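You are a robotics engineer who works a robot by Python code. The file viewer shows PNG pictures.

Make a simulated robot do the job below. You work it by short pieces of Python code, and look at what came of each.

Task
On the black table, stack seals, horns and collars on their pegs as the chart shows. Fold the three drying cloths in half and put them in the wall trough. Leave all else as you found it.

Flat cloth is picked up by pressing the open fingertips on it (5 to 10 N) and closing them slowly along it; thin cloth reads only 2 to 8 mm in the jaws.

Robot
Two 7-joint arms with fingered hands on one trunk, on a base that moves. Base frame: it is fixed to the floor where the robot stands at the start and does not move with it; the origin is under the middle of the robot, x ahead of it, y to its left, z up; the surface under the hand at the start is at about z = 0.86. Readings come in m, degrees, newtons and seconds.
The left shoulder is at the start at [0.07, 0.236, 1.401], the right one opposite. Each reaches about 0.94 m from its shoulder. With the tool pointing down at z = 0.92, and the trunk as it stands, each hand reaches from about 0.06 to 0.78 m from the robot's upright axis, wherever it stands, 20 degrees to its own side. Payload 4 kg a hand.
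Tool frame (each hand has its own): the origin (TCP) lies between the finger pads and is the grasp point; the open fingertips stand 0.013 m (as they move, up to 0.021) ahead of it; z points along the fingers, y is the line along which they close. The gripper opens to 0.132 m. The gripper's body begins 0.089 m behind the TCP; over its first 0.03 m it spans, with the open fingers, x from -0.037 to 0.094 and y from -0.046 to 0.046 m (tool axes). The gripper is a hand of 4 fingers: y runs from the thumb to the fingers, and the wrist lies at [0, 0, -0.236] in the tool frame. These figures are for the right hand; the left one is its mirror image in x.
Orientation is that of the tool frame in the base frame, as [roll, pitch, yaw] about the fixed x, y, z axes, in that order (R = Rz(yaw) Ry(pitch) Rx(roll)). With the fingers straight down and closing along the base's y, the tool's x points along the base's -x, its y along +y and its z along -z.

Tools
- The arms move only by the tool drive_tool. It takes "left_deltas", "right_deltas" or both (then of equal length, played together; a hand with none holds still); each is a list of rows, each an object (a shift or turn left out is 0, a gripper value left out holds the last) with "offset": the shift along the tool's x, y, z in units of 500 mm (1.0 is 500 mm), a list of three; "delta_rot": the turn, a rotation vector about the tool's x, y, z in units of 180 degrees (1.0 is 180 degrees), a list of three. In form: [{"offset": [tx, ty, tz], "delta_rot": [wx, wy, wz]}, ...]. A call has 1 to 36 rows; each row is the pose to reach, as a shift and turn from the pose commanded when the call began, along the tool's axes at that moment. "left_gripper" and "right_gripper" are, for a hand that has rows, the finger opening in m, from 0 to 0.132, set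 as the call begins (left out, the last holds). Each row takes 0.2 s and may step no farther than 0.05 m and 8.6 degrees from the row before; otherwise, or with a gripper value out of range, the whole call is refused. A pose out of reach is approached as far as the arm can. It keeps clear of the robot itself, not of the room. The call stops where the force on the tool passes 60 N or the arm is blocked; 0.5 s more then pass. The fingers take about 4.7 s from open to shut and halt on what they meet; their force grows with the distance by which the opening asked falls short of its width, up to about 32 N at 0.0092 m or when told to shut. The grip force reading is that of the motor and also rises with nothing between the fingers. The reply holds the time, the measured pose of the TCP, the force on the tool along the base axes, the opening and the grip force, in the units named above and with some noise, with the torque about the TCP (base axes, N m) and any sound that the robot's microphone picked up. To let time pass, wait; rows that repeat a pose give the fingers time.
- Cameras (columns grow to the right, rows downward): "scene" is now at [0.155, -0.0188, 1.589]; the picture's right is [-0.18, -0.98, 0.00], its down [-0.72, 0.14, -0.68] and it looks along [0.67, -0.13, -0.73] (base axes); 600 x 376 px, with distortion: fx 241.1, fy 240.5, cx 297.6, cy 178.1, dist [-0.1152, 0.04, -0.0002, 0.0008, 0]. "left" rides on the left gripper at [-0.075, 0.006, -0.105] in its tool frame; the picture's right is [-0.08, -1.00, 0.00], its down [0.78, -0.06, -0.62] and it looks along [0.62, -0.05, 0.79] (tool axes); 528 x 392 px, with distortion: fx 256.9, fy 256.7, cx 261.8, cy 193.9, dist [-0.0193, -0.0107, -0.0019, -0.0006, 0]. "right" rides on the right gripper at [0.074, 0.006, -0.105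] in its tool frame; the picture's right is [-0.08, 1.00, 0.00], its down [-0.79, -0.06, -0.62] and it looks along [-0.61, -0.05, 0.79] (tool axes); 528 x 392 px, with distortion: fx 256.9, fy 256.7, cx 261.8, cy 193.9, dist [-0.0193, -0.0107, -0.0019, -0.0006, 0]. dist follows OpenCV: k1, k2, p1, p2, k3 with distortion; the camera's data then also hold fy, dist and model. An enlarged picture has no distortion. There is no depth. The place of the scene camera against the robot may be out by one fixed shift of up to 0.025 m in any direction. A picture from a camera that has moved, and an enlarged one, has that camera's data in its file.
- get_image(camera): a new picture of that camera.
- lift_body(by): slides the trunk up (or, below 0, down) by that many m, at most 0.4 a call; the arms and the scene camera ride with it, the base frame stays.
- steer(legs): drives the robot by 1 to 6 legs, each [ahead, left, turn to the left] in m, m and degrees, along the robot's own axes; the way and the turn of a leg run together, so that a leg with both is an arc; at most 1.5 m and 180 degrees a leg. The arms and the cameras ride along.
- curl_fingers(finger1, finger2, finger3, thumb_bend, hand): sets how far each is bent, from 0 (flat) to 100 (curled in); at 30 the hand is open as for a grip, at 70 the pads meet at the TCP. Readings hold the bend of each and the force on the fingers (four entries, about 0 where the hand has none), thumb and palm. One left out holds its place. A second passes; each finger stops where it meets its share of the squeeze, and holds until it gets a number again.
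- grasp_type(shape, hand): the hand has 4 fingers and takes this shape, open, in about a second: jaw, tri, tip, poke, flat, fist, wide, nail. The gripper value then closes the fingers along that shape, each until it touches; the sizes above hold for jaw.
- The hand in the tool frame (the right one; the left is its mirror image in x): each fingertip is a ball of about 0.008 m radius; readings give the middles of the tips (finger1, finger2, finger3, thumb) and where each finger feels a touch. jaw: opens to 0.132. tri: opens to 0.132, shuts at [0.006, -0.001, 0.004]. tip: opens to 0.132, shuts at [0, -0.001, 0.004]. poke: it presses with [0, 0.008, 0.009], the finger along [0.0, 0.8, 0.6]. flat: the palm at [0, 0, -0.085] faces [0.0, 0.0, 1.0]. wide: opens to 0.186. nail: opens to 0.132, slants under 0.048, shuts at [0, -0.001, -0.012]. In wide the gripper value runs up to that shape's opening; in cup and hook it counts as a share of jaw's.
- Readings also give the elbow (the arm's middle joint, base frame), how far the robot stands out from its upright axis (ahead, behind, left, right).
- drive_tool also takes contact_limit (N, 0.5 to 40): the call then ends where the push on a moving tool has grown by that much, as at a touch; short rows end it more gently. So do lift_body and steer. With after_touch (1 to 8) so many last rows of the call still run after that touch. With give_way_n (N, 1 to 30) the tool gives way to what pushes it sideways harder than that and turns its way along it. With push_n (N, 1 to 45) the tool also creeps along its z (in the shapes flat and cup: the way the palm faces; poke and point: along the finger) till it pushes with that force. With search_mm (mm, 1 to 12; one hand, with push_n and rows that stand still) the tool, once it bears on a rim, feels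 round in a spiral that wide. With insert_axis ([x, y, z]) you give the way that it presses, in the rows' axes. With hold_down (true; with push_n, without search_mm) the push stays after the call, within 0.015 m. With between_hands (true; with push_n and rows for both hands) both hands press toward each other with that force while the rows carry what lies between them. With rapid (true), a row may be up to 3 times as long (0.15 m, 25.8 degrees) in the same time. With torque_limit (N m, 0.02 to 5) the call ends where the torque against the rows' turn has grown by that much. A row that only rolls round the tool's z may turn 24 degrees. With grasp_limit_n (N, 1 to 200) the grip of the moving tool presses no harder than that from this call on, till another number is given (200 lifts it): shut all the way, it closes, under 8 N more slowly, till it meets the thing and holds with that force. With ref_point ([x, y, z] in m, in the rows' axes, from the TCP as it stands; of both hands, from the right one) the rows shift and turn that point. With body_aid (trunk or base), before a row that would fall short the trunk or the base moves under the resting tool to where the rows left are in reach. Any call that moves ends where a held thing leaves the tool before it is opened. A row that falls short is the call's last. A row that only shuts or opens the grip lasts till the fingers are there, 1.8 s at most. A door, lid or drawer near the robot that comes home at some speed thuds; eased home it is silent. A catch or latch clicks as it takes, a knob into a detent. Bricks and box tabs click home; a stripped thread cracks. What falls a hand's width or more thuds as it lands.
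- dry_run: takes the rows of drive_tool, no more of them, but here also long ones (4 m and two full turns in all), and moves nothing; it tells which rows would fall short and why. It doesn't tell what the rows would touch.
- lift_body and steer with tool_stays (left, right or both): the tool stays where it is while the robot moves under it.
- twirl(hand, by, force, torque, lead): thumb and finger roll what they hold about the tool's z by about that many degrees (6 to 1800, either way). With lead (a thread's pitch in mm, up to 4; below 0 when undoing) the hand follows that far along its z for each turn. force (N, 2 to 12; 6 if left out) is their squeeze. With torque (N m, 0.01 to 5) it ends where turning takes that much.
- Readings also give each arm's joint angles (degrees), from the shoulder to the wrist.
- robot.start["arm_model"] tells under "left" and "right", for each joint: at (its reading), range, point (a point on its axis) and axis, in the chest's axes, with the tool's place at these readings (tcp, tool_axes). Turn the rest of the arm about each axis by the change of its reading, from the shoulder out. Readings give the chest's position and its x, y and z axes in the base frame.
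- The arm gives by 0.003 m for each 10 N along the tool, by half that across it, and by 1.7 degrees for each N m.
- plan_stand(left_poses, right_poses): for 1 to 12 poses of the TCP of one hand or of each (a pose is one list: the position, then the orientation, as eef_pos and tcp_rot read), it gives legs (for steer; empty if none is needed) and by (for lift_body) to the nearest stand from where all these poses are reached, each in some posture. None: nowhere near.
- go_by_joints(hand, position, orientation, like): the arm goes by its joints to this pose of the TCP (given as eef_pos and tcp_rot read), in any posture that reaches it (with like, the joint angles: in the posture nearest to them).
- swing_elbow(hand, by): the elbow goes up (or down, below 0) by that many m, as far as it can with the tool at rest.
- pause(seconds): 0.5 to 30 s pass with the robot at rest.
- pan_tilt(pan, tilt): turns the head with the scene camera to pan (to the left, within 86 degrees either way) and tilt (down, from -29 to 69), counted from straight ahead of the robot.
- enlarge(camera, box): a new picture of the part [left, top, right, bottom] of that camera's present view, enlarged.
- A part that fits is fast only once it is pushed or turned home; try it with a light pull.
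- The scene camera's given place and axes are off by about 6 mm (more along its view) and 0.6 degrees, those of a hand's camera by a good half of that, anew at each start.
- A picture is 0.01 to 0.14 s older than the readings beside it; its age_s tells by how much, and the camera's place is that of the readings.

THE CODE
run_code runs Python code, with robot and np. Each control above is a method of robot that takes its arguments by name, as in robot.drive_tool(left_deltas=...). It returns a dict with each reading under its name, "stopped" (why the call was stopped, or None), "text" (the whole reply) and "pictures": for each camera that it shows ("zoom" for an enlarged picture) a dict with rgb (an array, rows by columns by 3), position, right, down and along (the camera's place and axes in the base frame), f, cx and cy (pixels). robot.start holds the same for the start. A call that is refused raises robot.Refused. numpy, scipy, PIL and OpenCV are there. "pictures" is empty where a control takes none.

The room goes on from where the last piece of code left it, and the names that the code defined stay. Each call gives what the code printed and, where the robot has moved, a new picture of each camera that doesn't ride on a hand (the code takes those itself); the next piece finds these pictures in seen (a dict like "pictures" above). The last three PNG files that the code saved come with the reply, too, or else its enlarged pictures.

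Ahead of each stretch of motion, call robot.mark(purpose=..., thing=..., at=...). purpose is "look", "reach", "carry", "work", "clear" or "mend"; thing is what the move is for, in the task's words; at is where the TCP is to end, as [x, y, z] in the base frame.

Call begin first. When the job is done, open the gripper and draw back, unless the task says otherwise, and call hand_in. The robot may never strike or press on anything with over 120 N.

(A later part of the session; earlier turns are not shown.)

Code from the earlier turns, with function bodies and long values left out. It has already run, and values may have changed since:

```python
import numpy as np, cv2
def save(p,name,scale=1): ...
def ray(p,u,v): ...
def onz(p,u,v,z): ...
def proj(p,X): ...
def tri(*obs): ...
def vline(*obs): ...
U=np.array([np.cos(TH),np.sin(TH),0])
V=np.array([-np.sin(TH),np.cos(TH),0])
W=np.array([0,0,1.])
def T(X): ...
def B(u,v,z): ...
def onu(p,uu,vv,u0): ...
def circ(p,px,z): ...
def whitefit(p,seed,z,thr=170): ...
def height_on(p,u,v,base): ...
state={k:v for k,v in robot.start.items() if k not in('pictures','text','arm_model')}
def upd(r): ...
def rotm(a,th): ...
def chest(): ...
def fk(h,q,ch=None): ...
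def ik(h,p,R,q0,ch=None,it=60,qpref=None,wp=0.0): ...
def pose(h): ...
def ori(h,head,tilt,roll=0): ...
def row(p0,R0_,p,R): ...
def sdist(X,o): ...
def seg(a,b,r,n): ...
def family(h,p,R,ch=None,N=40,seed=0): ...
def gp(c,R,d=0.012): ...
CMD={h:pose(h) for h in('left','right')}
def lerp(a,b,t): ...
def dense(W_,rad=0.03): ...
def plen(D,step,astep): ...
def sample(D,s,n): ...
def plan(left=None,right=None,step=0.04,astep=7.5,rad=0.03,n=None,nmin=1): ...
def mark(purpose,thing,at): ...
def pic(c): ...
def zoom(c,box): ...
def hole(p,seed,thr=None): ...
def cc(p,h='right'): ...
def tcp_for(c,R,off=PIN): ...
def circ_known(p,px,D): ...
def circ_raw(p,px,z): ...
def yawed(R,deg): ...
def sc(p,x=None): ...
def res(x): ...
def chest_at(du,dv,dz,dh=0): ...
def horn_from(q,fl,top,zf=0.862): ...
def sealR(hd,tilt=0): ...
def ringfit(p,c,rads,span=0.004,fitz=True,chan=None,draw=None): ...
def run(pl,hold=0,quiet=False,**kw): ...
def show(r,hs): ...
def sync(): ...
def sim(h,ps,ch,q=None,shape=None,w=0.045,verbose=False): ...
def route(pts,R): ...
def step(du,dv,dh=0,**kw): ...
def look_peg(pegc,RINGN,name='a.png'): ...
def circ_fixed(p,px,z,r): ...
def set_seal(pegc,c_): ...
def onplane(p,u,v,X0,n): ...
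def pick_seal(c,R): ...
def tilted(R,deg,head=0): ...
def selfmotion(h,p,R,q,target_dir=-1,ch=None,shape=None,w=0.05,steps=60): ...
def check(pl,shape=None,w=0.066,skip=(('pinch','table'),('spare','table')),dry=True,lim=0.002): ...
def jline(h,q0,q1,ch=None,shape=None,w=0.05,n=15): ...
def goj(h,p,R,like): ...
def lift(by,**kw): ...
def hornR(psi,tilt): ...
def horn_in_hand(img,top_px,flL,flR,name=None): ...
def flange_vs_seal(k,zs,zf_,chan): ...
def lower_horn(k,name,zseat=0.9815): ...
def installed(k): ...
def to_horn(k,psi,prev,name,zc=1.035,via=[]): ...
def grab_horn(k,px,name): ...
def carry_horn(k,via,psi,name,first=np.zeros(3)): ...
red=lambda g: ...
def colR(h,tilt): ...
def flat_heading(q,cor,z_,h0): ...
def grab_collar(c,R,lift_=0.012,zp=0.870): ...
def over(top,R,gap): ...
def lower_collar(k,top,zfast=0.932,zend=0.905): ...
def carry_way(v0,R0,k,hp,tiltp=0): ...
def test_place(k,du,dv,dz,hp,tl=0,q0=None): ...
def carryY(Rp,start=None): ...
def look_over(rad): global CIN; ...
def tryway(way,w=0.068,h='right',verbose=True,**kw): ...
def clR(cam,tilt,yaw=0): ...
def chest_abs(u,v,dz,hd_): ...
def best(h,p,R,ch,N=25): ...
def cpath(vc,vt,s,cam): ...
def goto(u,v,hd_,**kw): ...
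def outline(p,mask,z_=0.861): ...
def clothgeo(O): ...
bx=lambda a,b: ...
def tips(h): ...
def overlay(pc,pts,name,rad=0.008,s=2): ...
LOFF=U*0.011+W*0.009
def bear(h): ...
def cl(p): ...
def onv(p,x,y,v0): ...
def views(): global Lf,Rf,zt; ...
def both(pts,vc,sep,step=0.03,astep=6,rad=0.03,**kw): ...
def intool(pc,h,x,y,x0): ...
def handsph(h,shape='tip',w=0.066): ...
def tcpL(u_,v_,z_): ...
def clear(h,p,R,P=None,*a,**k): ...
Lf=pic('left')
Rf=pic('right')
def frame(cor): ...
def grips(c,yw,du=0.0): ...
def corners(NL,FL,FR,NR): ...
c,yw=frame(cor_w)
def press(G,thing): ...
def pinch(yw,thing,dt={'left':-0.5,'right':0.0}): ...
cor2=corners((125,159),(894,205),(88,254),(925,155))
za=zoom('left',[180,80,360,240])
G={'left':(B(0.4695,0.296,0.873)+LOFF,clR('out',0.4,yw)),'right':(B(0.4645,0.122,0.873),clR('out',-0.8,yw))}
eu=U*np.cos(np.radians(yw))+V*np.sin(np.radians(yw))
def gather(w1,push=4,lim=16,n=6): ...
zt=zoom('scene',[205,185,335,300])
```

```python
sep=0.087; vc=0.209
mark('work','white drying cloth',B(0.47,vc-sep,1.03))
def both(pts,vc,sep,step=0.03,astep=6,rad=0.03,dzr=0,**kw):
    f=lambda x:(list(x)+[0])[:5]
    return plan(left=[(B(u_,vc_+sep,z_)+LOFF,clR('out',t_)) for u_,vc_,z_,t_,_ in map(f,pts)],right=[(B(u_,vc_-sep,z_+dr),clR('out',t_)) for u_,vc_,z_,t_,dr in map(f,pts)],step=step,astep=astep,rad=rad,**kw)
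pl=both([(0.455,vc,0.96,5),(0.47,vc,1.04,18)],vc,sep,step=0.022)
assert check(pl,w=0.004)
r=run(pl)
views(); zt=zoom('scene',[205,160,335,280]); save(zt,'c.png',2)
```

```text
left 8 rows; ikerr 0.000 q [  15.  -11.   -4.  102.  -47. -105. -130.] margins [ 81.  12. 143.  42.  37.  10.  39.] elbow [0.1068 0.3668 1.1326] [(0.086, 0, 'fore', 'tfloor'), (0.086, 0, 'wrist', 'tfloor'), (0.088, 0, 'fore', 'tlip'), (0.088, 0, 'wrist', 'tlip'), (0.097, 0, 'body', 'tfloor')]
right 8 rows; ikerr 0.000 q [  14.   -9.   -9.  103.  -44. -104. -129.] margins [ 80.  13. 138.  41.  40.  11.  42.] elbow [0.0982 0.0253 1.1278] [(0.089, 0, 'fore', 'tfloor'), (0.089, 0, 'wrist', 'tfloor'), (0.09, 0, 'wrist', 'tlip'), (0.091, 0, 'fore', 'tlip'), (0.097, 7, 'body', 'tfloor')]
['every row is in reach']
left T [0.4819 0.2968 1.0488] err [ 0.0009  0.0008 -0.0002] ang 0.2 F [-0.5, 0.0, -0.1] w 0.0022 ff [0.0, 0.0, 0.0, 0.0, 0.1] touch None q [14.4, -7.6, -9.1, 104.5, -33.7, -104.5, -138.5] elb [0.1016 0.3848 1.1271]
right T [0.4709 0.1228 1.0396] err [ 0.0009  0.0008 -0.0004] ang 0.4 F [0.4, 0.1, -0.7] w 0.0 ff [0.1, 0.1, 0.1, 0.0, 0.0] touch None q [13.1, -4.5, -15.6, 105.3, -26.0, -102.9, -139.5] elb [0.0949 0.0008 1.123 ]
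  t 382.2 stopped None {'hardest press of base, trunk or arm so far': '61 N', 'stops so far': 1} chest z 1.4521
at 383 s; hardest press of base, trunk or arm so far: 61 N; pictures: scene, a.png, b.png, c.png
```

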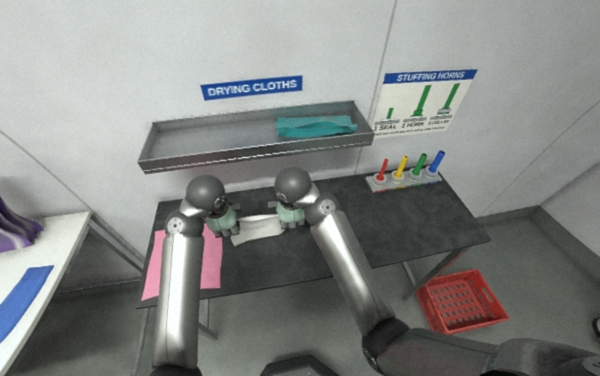

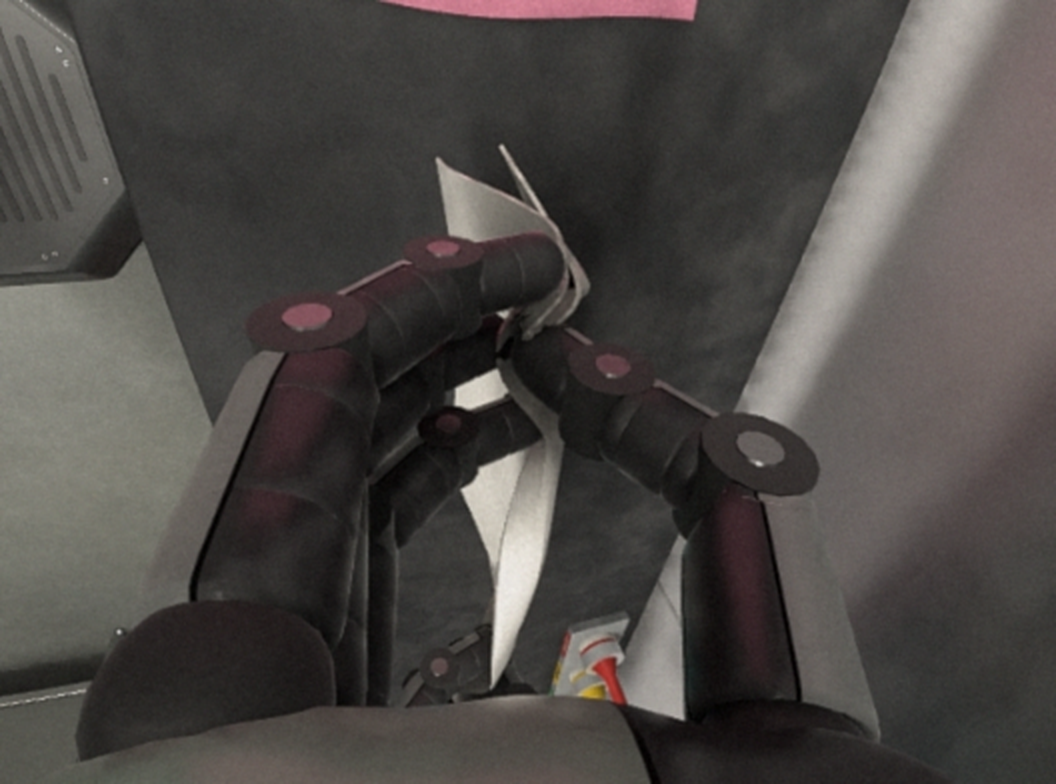

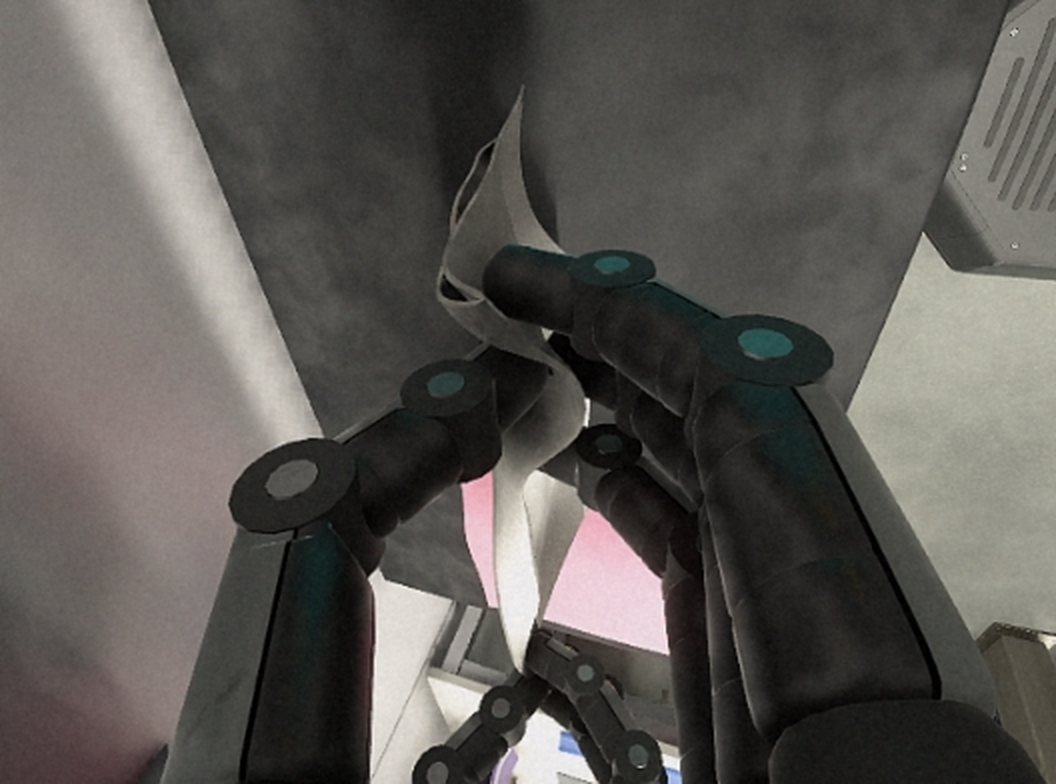

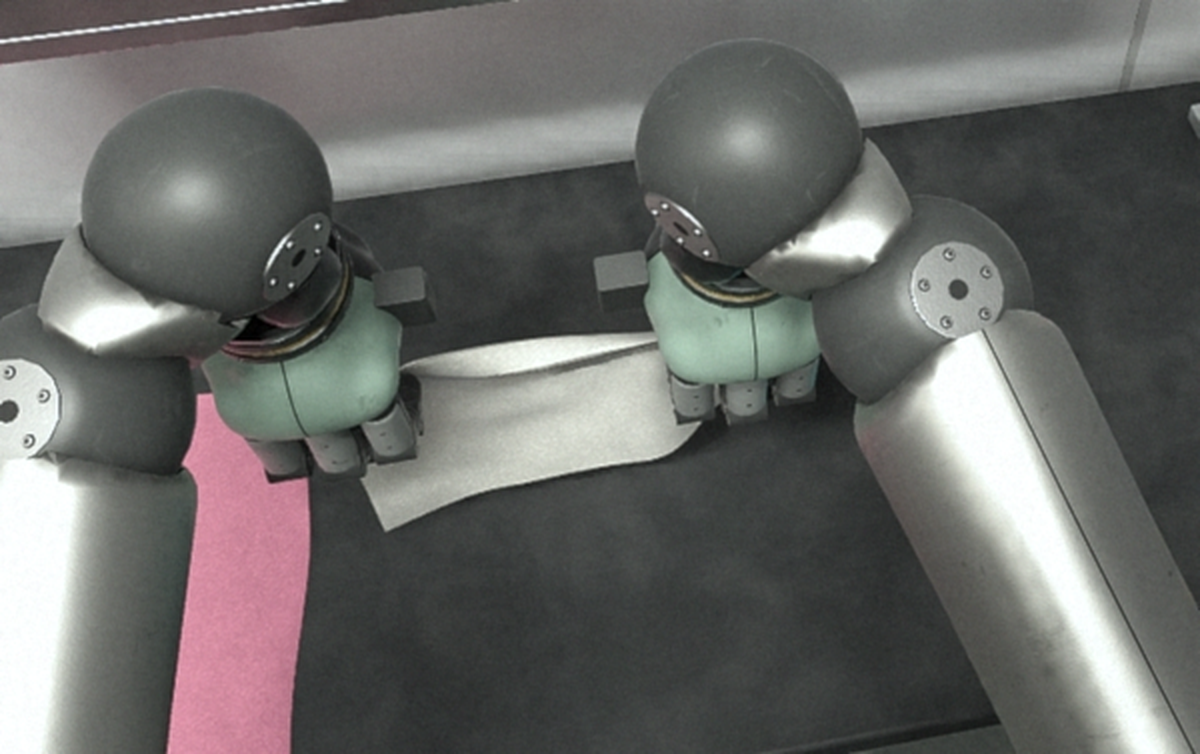

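```python
vt=0.192
pts=[(0.485,0.205,1.14,32),(0.50,0.2,1.25,50),(0.53,0.195,1.355,60),(0.60,vt,1.38,57),(0.69,vt,1.37,46),(0.70,vt,1.335,42)]
pl=both(pts,vt,sep,step=0.03,astep=5,rad=0.04)
assert check(pl,w=0.004)
mark('carry','white drying cloth',B(0.635,vt-sep,1.23))
r=run(pl)
views(); zt=zoom('scene',[160,70,330,200]); save(zt,'c.png',2)
```

```text
left 19 rows; ikerr 0.000 q [  60.   -6.  -11.   74.  -33.  -94. -135.] margins [ 81.  16. 128.  19.  47.  10.  34.] elbow [0.2999 0.3949 1.307 ] [(0.041, 18, 'pinch', 'wall'), (0.064, 5, 'pinch', 'tlip'), (0.065, 4, 'pinch', 'tfloor'), (0.093, 18, 'body', 'wall'), (0.096, 0, 'body', 'tfloor')]
right 19 rows; ikerr 0.000 q [  56.   -5.  -10.   80.  -26.  -95. -142.] margins [ 80.  18. 124.  16.  55.  11.  30.] elbow [0.2898 0.0014 1.285 ] [(0.041, 18, 'pinch', 'wall'), (0.064, 5, 'pinch', 'tlip'), (0.065, 4, 'pinch', 'tfloor'), (0.093, 18, 'body', 'wall'), (0.096, 0, 'body', 'tfloor')]
['every row is in reach']
left T [0.7103 0.2781 1.3441] err [-0.0007 -0.0009  0.0001] ang 0.1 F [-0.4, -0.6, 0.1] w 0.0005 ff [0.0, 0.0, 0.0, 0.0, 0.0] touch None q [59.4, -6.3, -10.4, 76.3, -35.1, -95.1, -133.4] elb [0.299  0.3921 1.3029]
right T [0.6996 0.1032 1.3352] err [-0.0004 -0.0018  0.0002] ang 0.4 F [0.2, 0.3, -1.1] w 0.0 ff [0.0, 0.0, 0.0, 0.0, 0.1] touch None q [55.3, -5.5, -9.1, 82.1, -29.3, -96.5, -140.3] elb [0.289  0.0035 1.2821]
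  t 387.0 stopped None {'hardest press of base, trunk or arm so far': '61 N', 'stops so far': 1} chest z 1.4519
at 388 s; hardest press of base, trunk or arm so far: 61 N; pictures: scene, a.png, b.png, c.png
```

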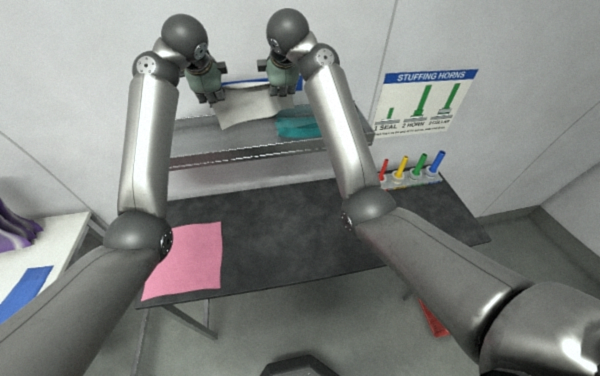

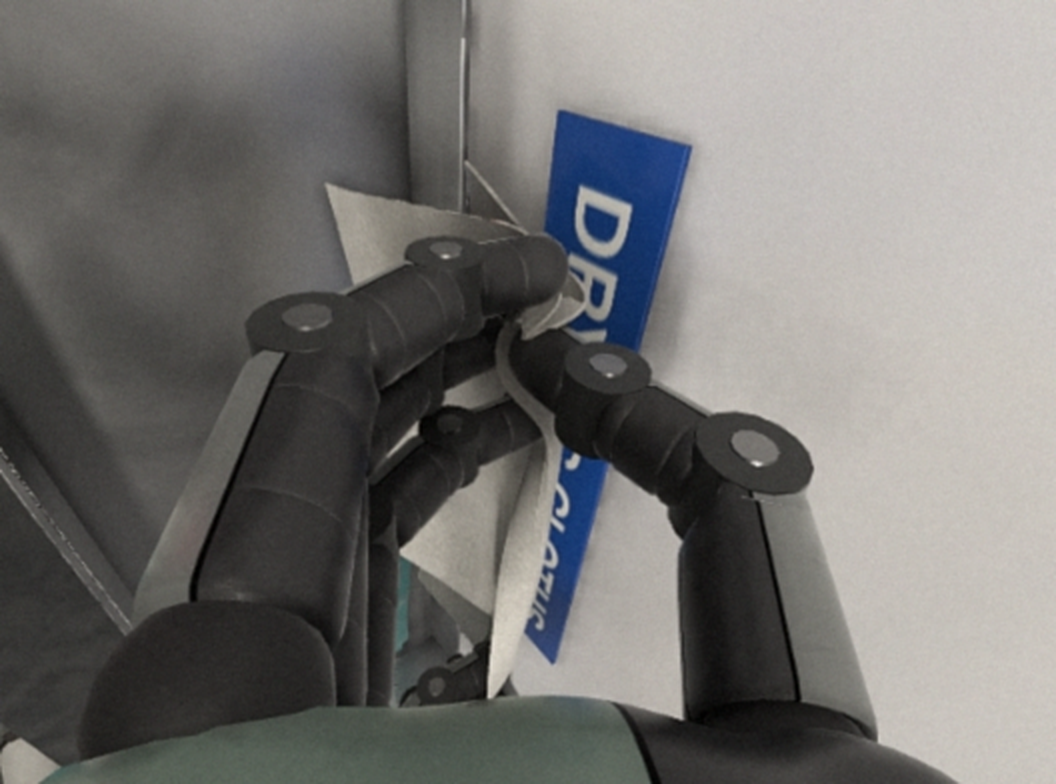

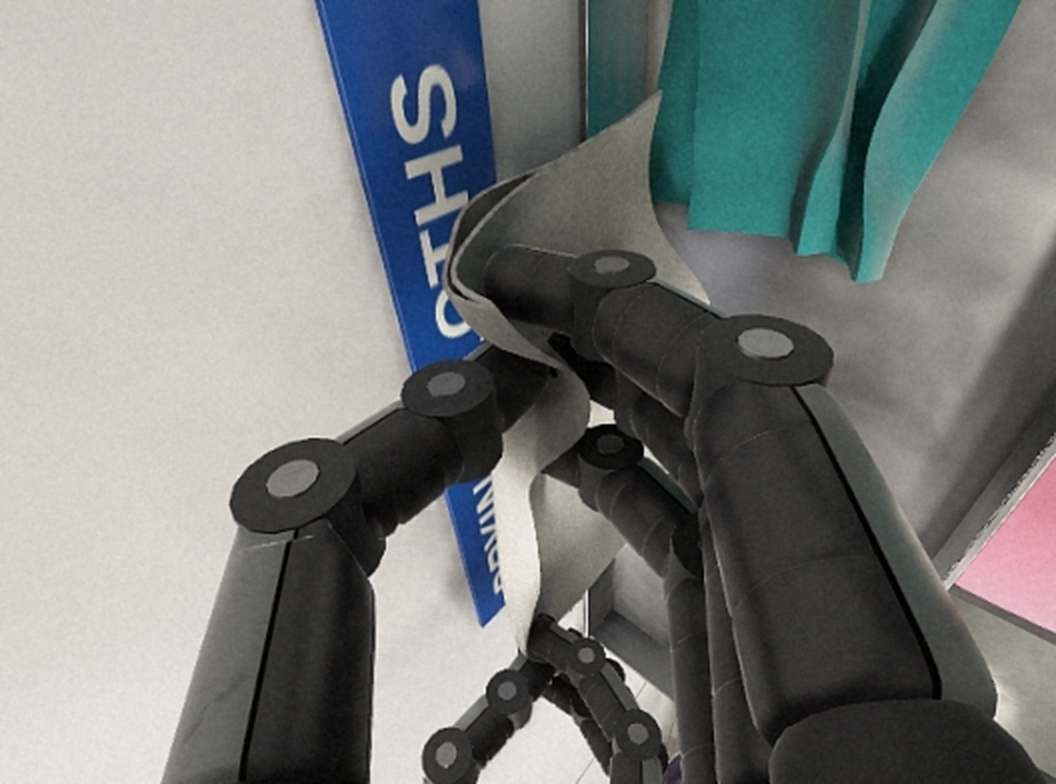

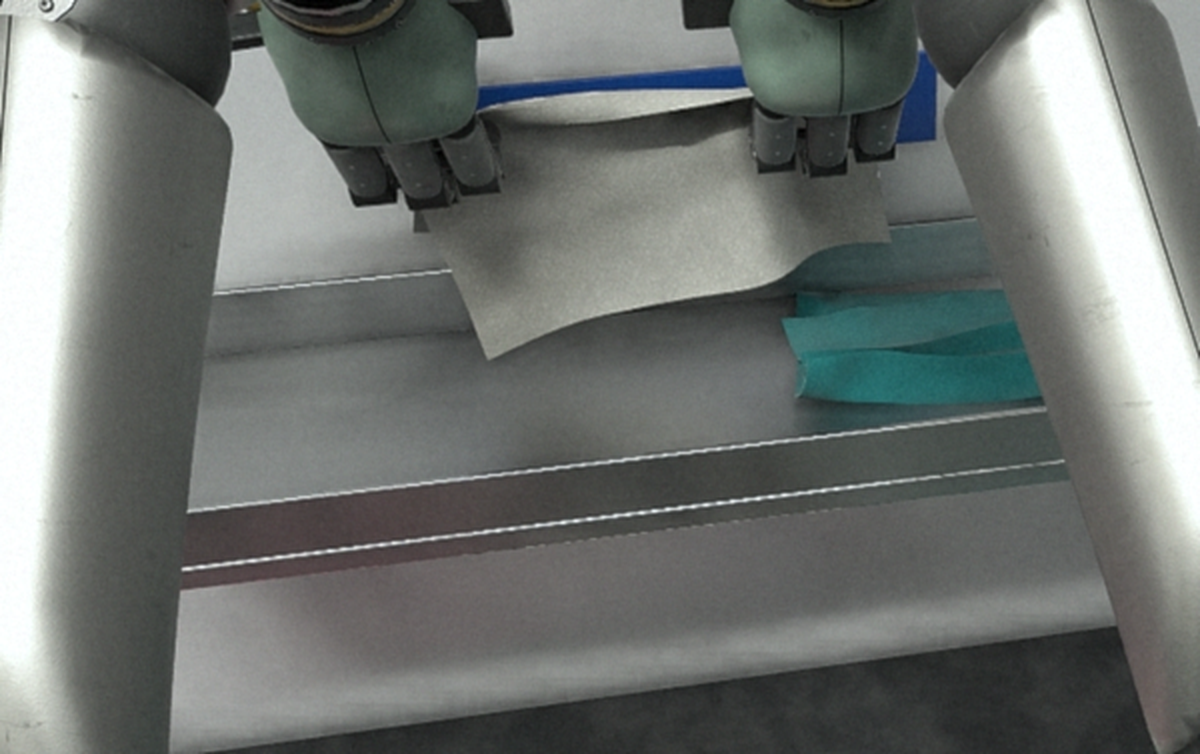

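```python
sz=sc(zt); q=cc(Rf)
X,e=tri((q,661/2,90/2),(sz,891/2,241/2)); print('NR',T(X),e)
X,e=tri((cl(Lf),326/2,183/2),(sz,489/2,360/2)); print('NL',T(X),e)
X,e=tri((cl(Lf),466/2,160/2),(sz,414/2,232/2)); print('FL',T(X),e)
X,e=tri((q,535/2,176/2),(sz,880/2,176/2)); print('FR?',T(X),e)
X,e=tri((q,710/2,303/2),(sz,775/2,285/2)); print('near edge R',T(X),e)
za=zoom('left',[150,60,330,190]); save(za,'a.png',2)
zb=zoom('right',[200,30,380,170]); save(zb,'b.png',2)
```

```text
NR [0.726  0.0593 1.2365] [0.0009510924364594692, 0.0009510924364595865]
NL [0.7144 0.2856 1.1953] [0.0027830568821993053, 0.002783056882199321]
FL [0.7319 0.3088 1.2668] [0.002339478509656242, 0.002339478509656099]
FR? [0.7336 0.0695 1.2804] [0.009741502316190954, 0.009741502316190958]
near edge R [0.6991 0.1286 1.2345] [0.002167126976488074, 0.002167126976488118]
at 388 s; hardest press of base, trunk or arm so far: 61 N; pictures: a.png, b.png
```

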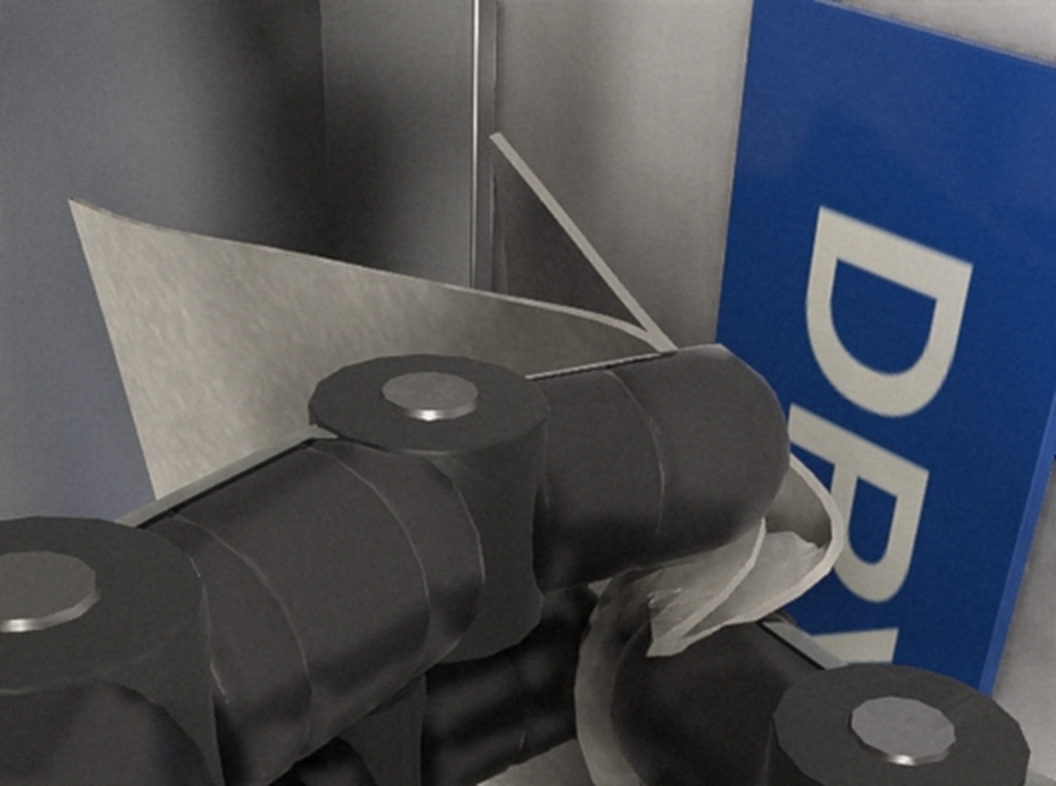

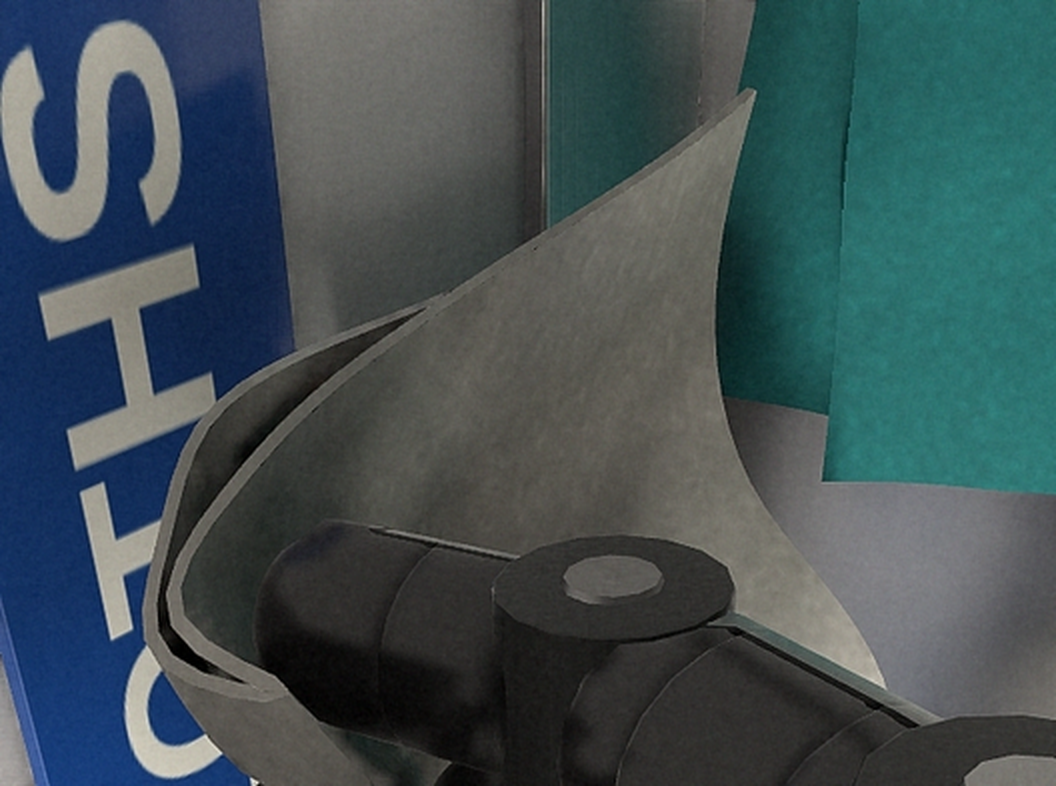

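```python
def two(Lp,Rp,vt,sep,n):
    return plan(left=[(B(u_,vt+sep,z_)+LOFF,clR('out',t_)) for u_,z_,t_ in Lp],right=[(B(u_,vt-sep,z_),clR('out',t_)) for u_,z_,t_ in Rp],step=0.012,astep=3,rad=0.006,n=n)
sep=0.0855
pl=two([(0.718,1.333,42),(0.718,1.323,42),(0.706,1.308,41),(0.702,1.268,38)],[(0.714,1.33,42),(0.718,1.30,41),(0.712,1.283,38)],vt,sep,10)
assert check(pl,w=0.004)
r=run(pl)
views(); zt=zoom('scene',[160,80,330,190]); save(zt,'c.png',2)
```

```text
left 10 rows; ikerr 0.000 q [  56.   -5.  -13.   71.  -34.  -90. -132.] margins [108.  17. 134.  68.  49.  22.  39.] elbow [0.2927 0.4013 1.2863] [(0.023, 2, 'pinch', 'wall'), (0.053, 9, 'pinch', 'tback'), (0.062, 9, 'pinch', 'tfloor'), (0.066, 9, 'pinch', 'tlip'), (0.075, 2, 'body', 'wall')]
right 10 rows; ikerr 0.000 q [  55.   -4.  -11.   74.  -28.  -92. -140.] margins [113.  18. 135.  64.  55.  20.  32.] elbow [ 0.2897 -0.0027  1.2798] [(0.023, 5, 'pinch', 'wall'), (0.059, 9, 'pinch', 'tback'), (0.074, 5, 'body', 'wall'), (0.077, 9, 'pinch', 'tfloor'), (0.083, 9, 'pinch', 'tlip')]
['every row is in reach']
left T [0.7131 0.2783 1.2771] err [0.0001 0.0008 0.0001] ang 0.3 F [-0.3, 0.0, 0.1] w 0.0002 ff [0.0, 0.1, 0.0, 0.1, 0.1] touch None q [56.0, -4.7, -12.6, 72.8, -35.4, -91.4, -131.2] elb [0.2905 0.4007 1.2849]
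right T [0.7118 0.1067 1.2833] err [-0.0002  0.0002  0.0003] ang 0.2 F [0.4, -0.3, -0.8] w 0.0 ff [0.0, 0.0, 0.0, 0.0, 0.0] touch None q [54.7, -4.6, -10.6, 75.4, -29.6, -92.8, -139.0] elb [ 0.2868 -0.0019  1.2781]
  t 391.0 stopped None {'hardest press of base, trunk or arm so far': '61 N', 'stops so far': 1} chest z 1.4519
at 391 s; hardest press of base, trunk or arm so far: 61 N; pictures: scene, a.png, b.png, c.png
```

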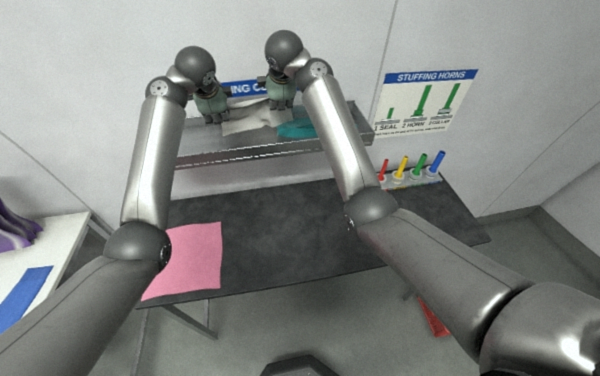

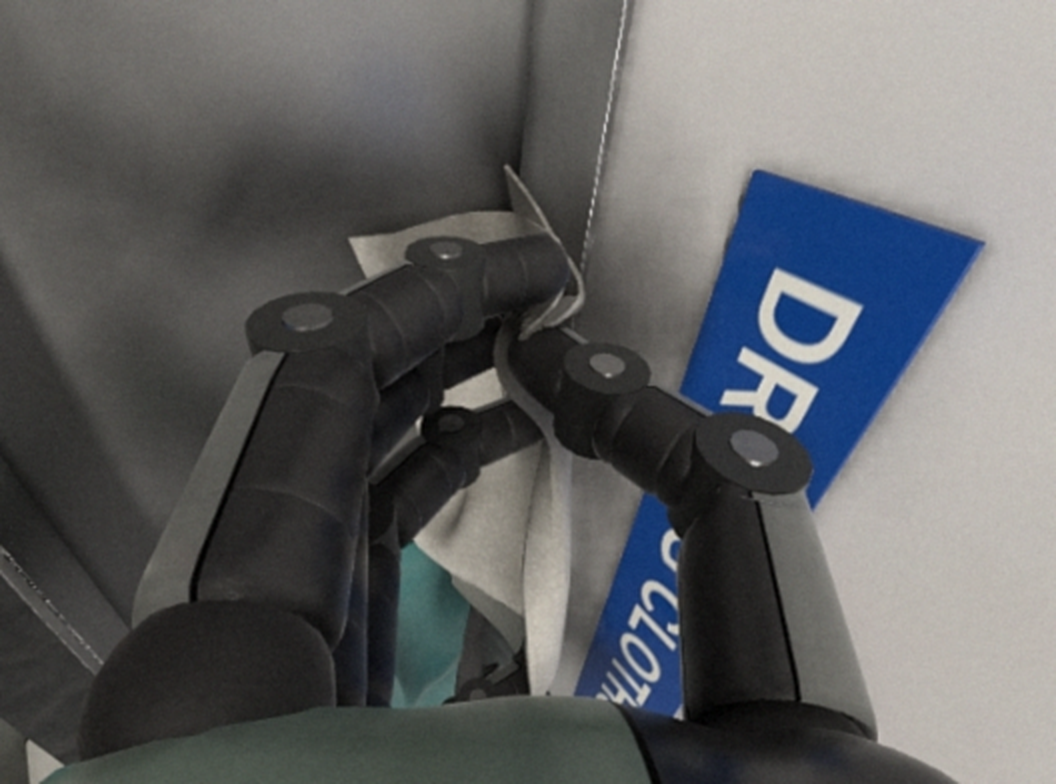

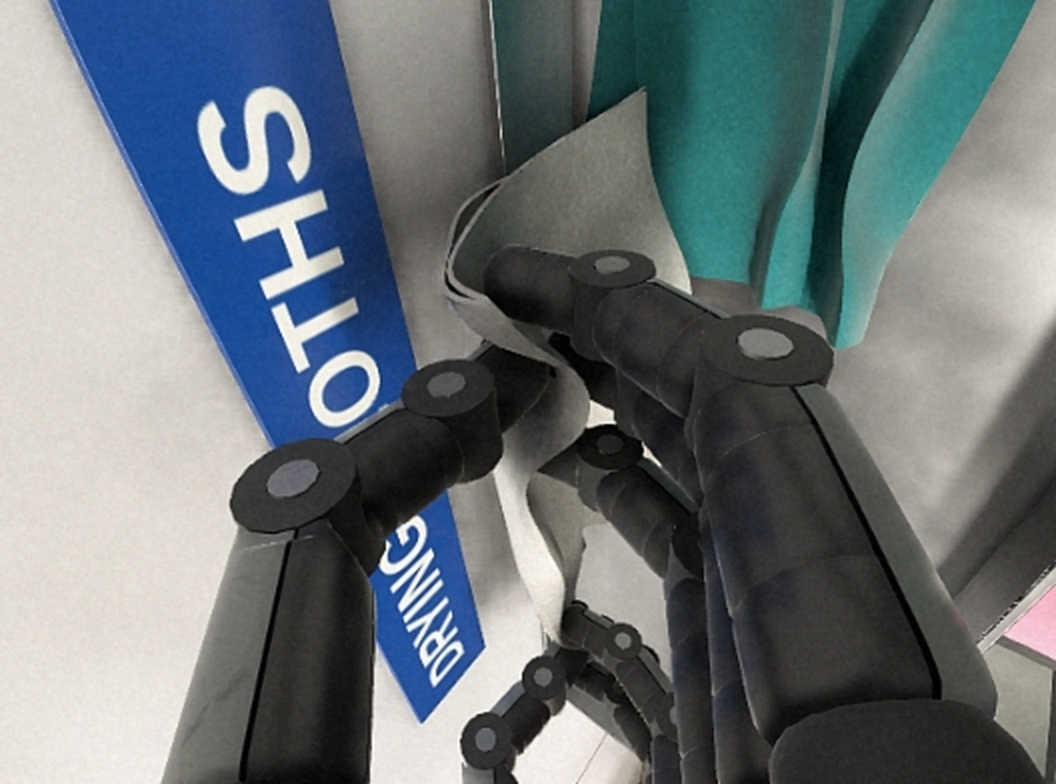

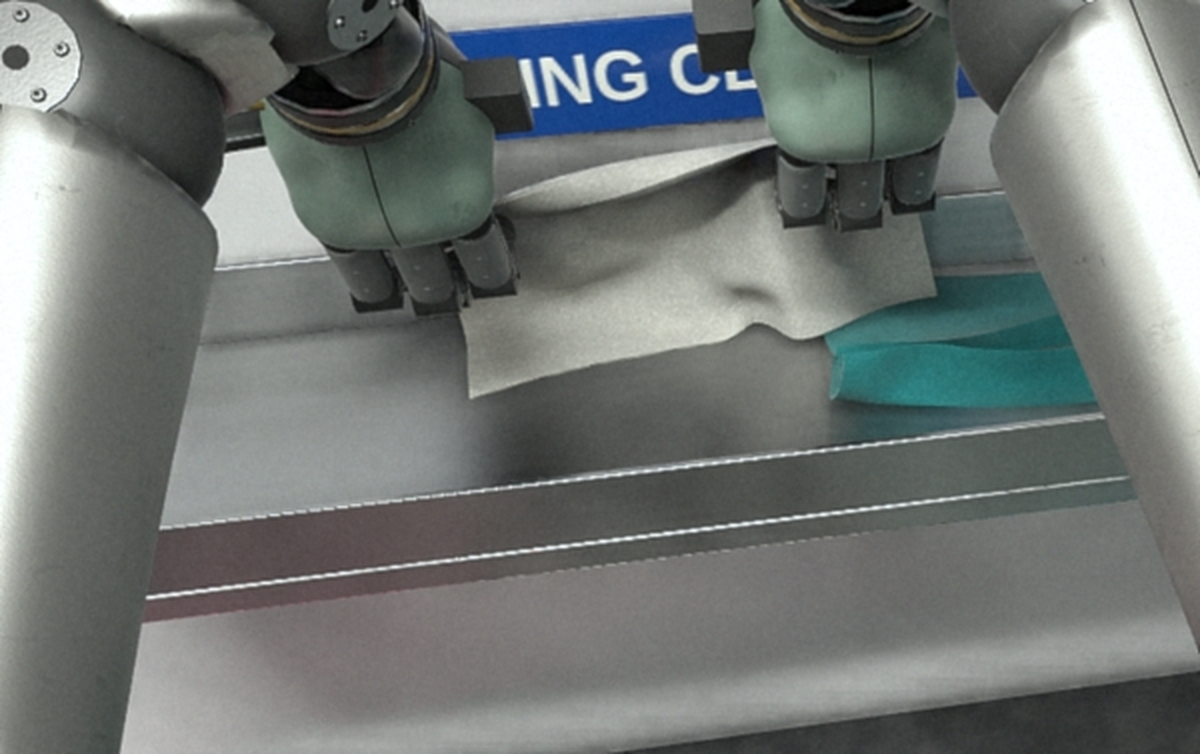

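```python
mark('mend','white drying cloth',B(0.70,vt+sep,1.30)+LOFF)
pl=two([(0.708,1.33,42),(0.716,1.347,44),(0.727,1.346,45)],[(0.716,1.315,42),(0.724,1.325,44)],vt,sep,7)
assert check(pl,w=0.004)
r=run(pl,hold=1)
views(); zt=zoom('scene',[160,80,330,190]); save(zt,'c.png',2)
sz=sc(zt)
```

```text
left 7 rows; ikerr 0.000 q [  64.   -4.  -14.   69.  -34.  -88. -131.] margins [106.  18. 133.  67.  49.  23.  40.] elbow [0.3119 0.4065 1.3258] [(0.015, 6, 'pinch', 'wall'), (0.059, 0, 'pinch', 'tback'), (0.071, 0, 'pinch', 'tfloor'), (0.071, 6, 'body', 'wall'), (0.072, 0, 'pinch', 'tlip')]
right 7 rows; ikerr 0.000 q [  58.   -3.  -13.   76.  -29.  -89. -138.] margins [112.  19. 134.  68.  55.  23.  33.] elbow [ 0.2972 -0.0112  1.2914] [(0.018, 6, 'pinch', 'wall'), (0.062, 0, 'pinch', 'tback'), (0.072, 6, 'body', 'wall'), (0.082, 0, 'pinch', 'tfloor'), (0.087, 0, 'pinch', 'tlip')]
['every row is in reach']
left T [0.7374 0.2774 1.3554] err [-0.0006 -0.0001  0.0004] ang 0.4 F [-0.5, 0.0, 0.0] w 0.0002 ff [0.0, 0.0, 0.0, 0.0, 0.0] touch None q [62.8, -4.2, -13.3, 71.0, -32.7, -89.0, -133.4] elb [0.3084 0.4037 1.3211]
right T [0.7243 0.106  1.3248] err [ 0.0003 -0.0005 -0.0002] ang 0.2 F [0.5, -0.1, -1.1] w 0.0 ff [0.1, 0.0, 0.0, 0.0, 0.0] touch None q [57.2, -3.0, -12.6, 76.7, -29.6, -90.2, -137.4] elb [ 0.2953 -0.0098  1.29  ]
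  t 393.1 stopped None {'hardest press of base, trunk or arm so far': '61 N', 'stops so far': 1} chest z 1.4515
at 393 s; hardest press of base, trunk or arm so far: 61 N; pictures: scene, a.png, b.png, c.png
```

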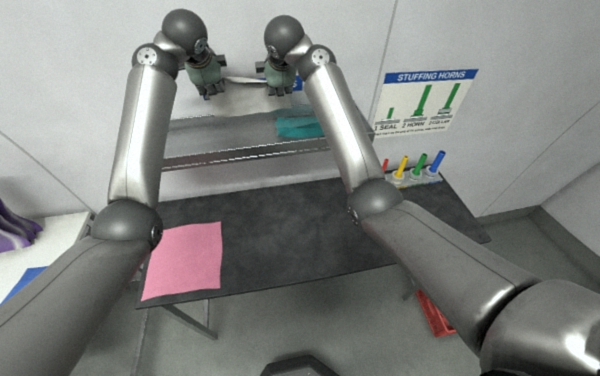

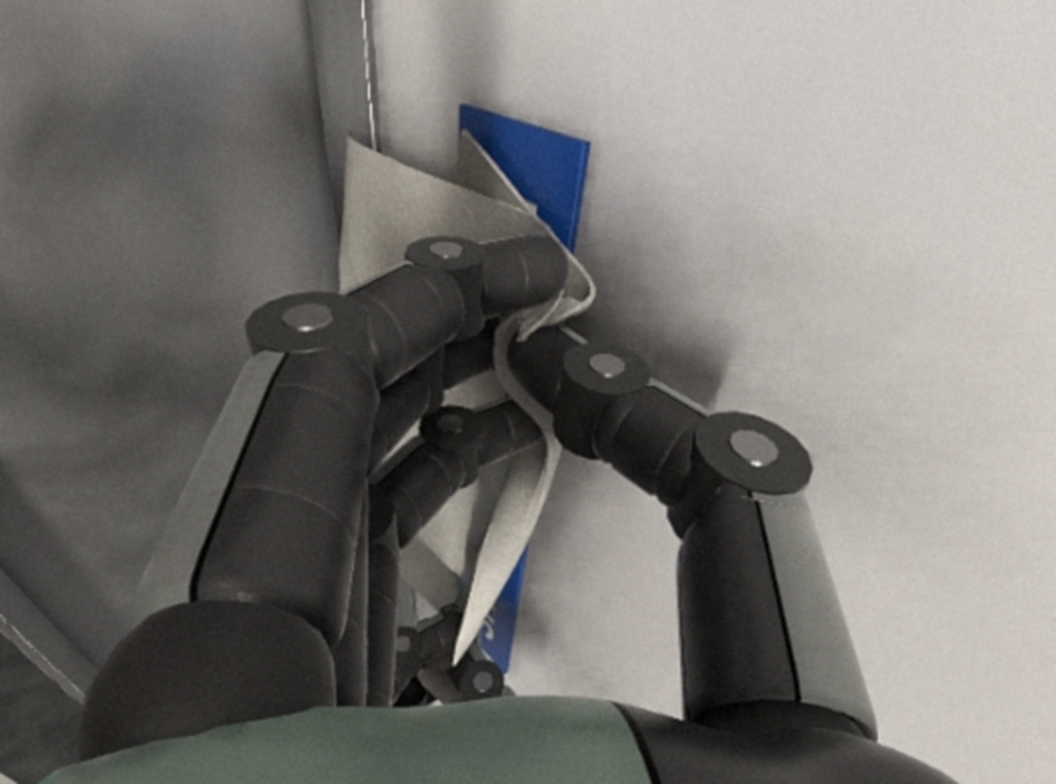

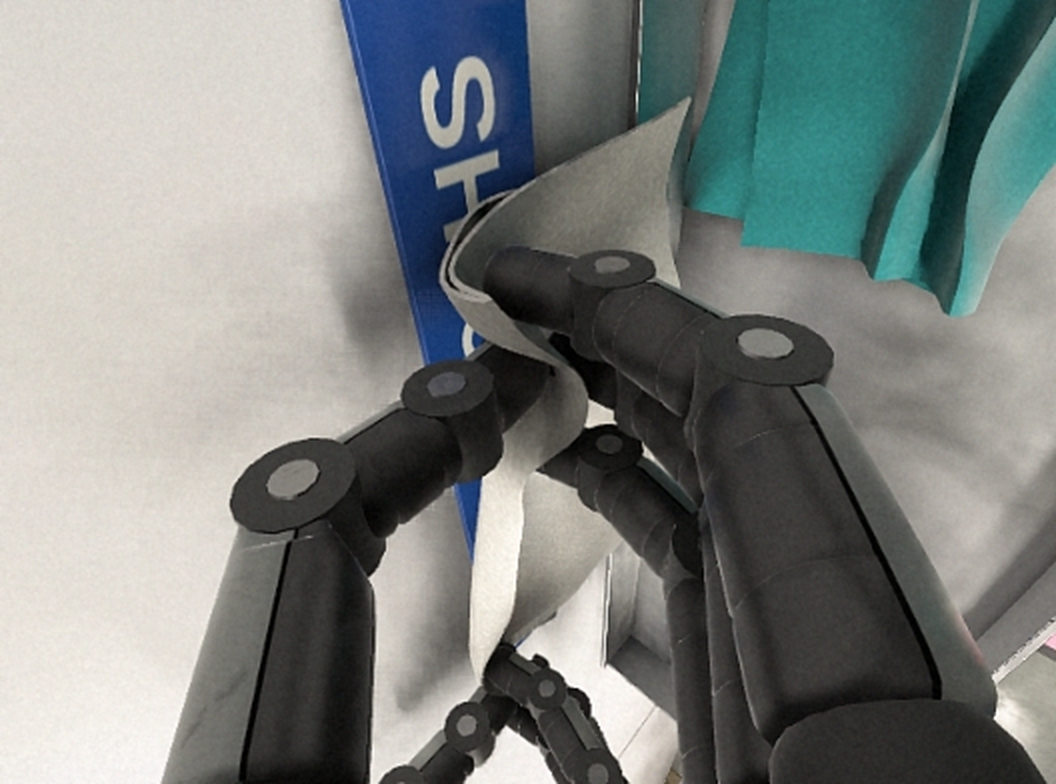

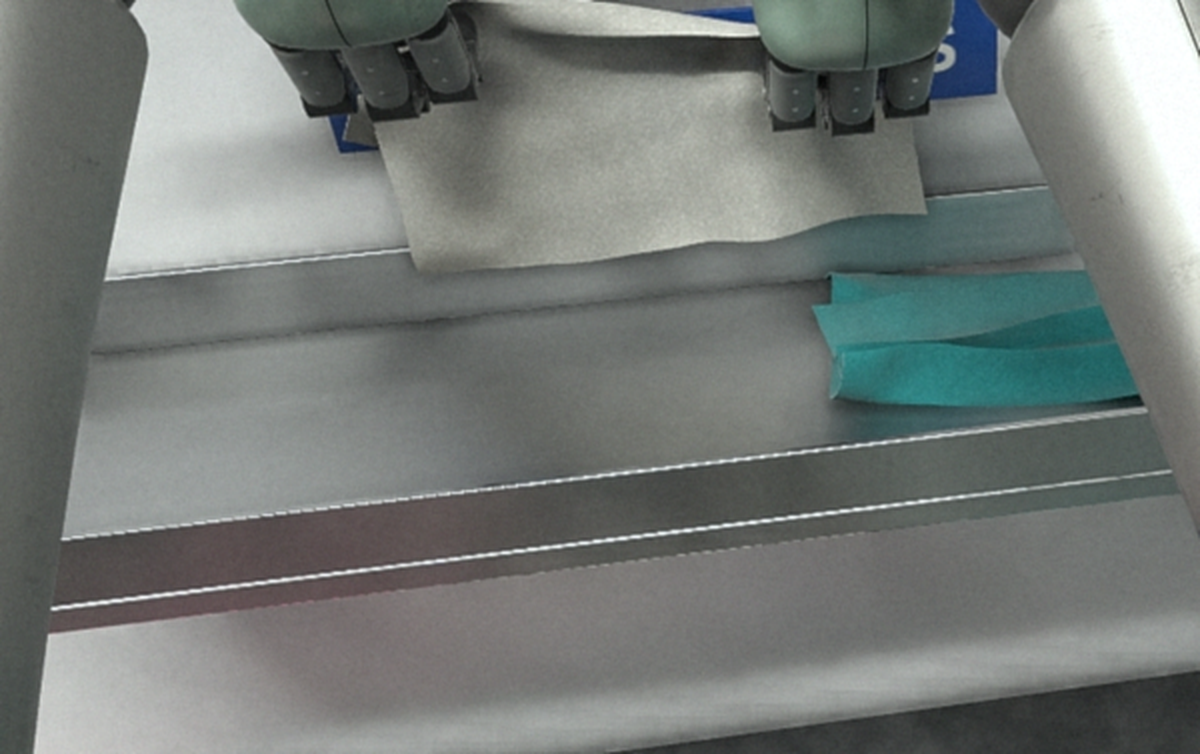

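```python
q=cc(Rf)
X,e=tri((q,691/2,96/2),(sz,927/2,213/2)); print('NR',T(X),e)
X,e=tri((cl(Lf),349/2,135/2),(sz,416/2,270/2)); print('NL',T(X),e)
X,e=tri((cl(Lf),466/2,130/2),(sz,343/2,140/2)); print('FL',T(X),e)
for x,y in [(520,268),(640,255),(770,240),(850,217)]: print(T(onu(sz,x/2,y/2,0.735)))
```

```text
NR [0.7435 0.0638 1.2263] [0.00037743722681609477, 0.0003774372268160737]
NL [0.7536 0.3045 1.2185] [0.003606162830225984, 0.0036061628302260125]
FL [0.7545 0.3195 1.2864] [0.003515285771482048, 0.0035152857714821142]
[0.735  0.2577 1.2232]
[0.735  0.2021 1.2239]
[0.735  0.1406 1.2251]
[0.735  0.1019 1.2332]
at 393 s; hardest press of base, trunk or arm so far: 61 N; pictures: none, as the robot has not moved
```

```python
mark('carry','white drying cloth',B(0.645,vt-sep,1.235))
pl=two([(0.722,1.318,44),(0.699,1.298,42),(0.696,1.275,40),(0.699,1.257,38)],[(0.721,1.296,43),(0.70,1.278,41),(0.694,1.266,38)],vt,sep,11)
assert check(pl,w=0.004)
r=run(pl)
views(); zt=zoom('scene',[160,80,330,190]); save(zt,'c.png',2)
```

```text
left 11 rows; ikerr 0.000 q [  55.   -4.  -14.   72.  -33.  -90. -133.] margins [107.  19. 132.  68.  50.  24.  39.] elbow [0.2886 0.4036 1.2777] [(0.016, 0, 'pinch', 'wall'), (0.048, 10, 'pinch', 'tback'), (0.051, 10, 'pinch', 'tfloor'), (0.056, 10, 'pinch', 'tlip'), (0.072, 0, 'body', 'wall')]
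right 11 rows; ikerr 0.000 q [  51.   -4.  -11.   79.  -31.  -93. -138.] margins [113.  19. 133.  64.  53.  22.  34.] elbow [ 0.277  -0.0038  1.2582] [(0.017, 0, 'pinch', 'wall'), (0.058, 9, 'pinch', 'tback'), (0.059, 10, 'pinch', 'tlip'), (0.06, 10, 'pinch', 'tfloor'), (0.072, 0, 'body', 'wall')]
['every row is in reach']
left T [0.7107 0.2774 1.2659] err [ 0.0007 -0.0001 -0.0001] ang 0.2 F [-0.4, 0.0, 0.2] w 0.0002 ff [0.1, 0.0, 0.0, 0.0, 0.0] touch None q [54.6, -4.2, -13.3, 73.7, -34.9, -90.6, -131.3] elb [0.286 0.403 1.277]
right T [0.6939 0.1072 1.2662] err [-0.0001  0.0007  0.0002] ang 0.3 F [0.0, 0.0, -1.3] w 0.0 ff [0.0, 0.1, 0.0, 0.0, 0.0] touch None q [50.8, -4.5, -10.7, 80.1, -31.7, -94.1, -136.9] elb [ 0.2748 -0.0016  1.2581]
  t 396.1 stopped None {'hardest press of base, trunk or arm so far': '61 N', 'stops so far': 1} chest z 1.4515
at 396 s; hardest press of base, trunk or arm so far: 61 N; pictures: scene, a.png, b.png, c.png
```

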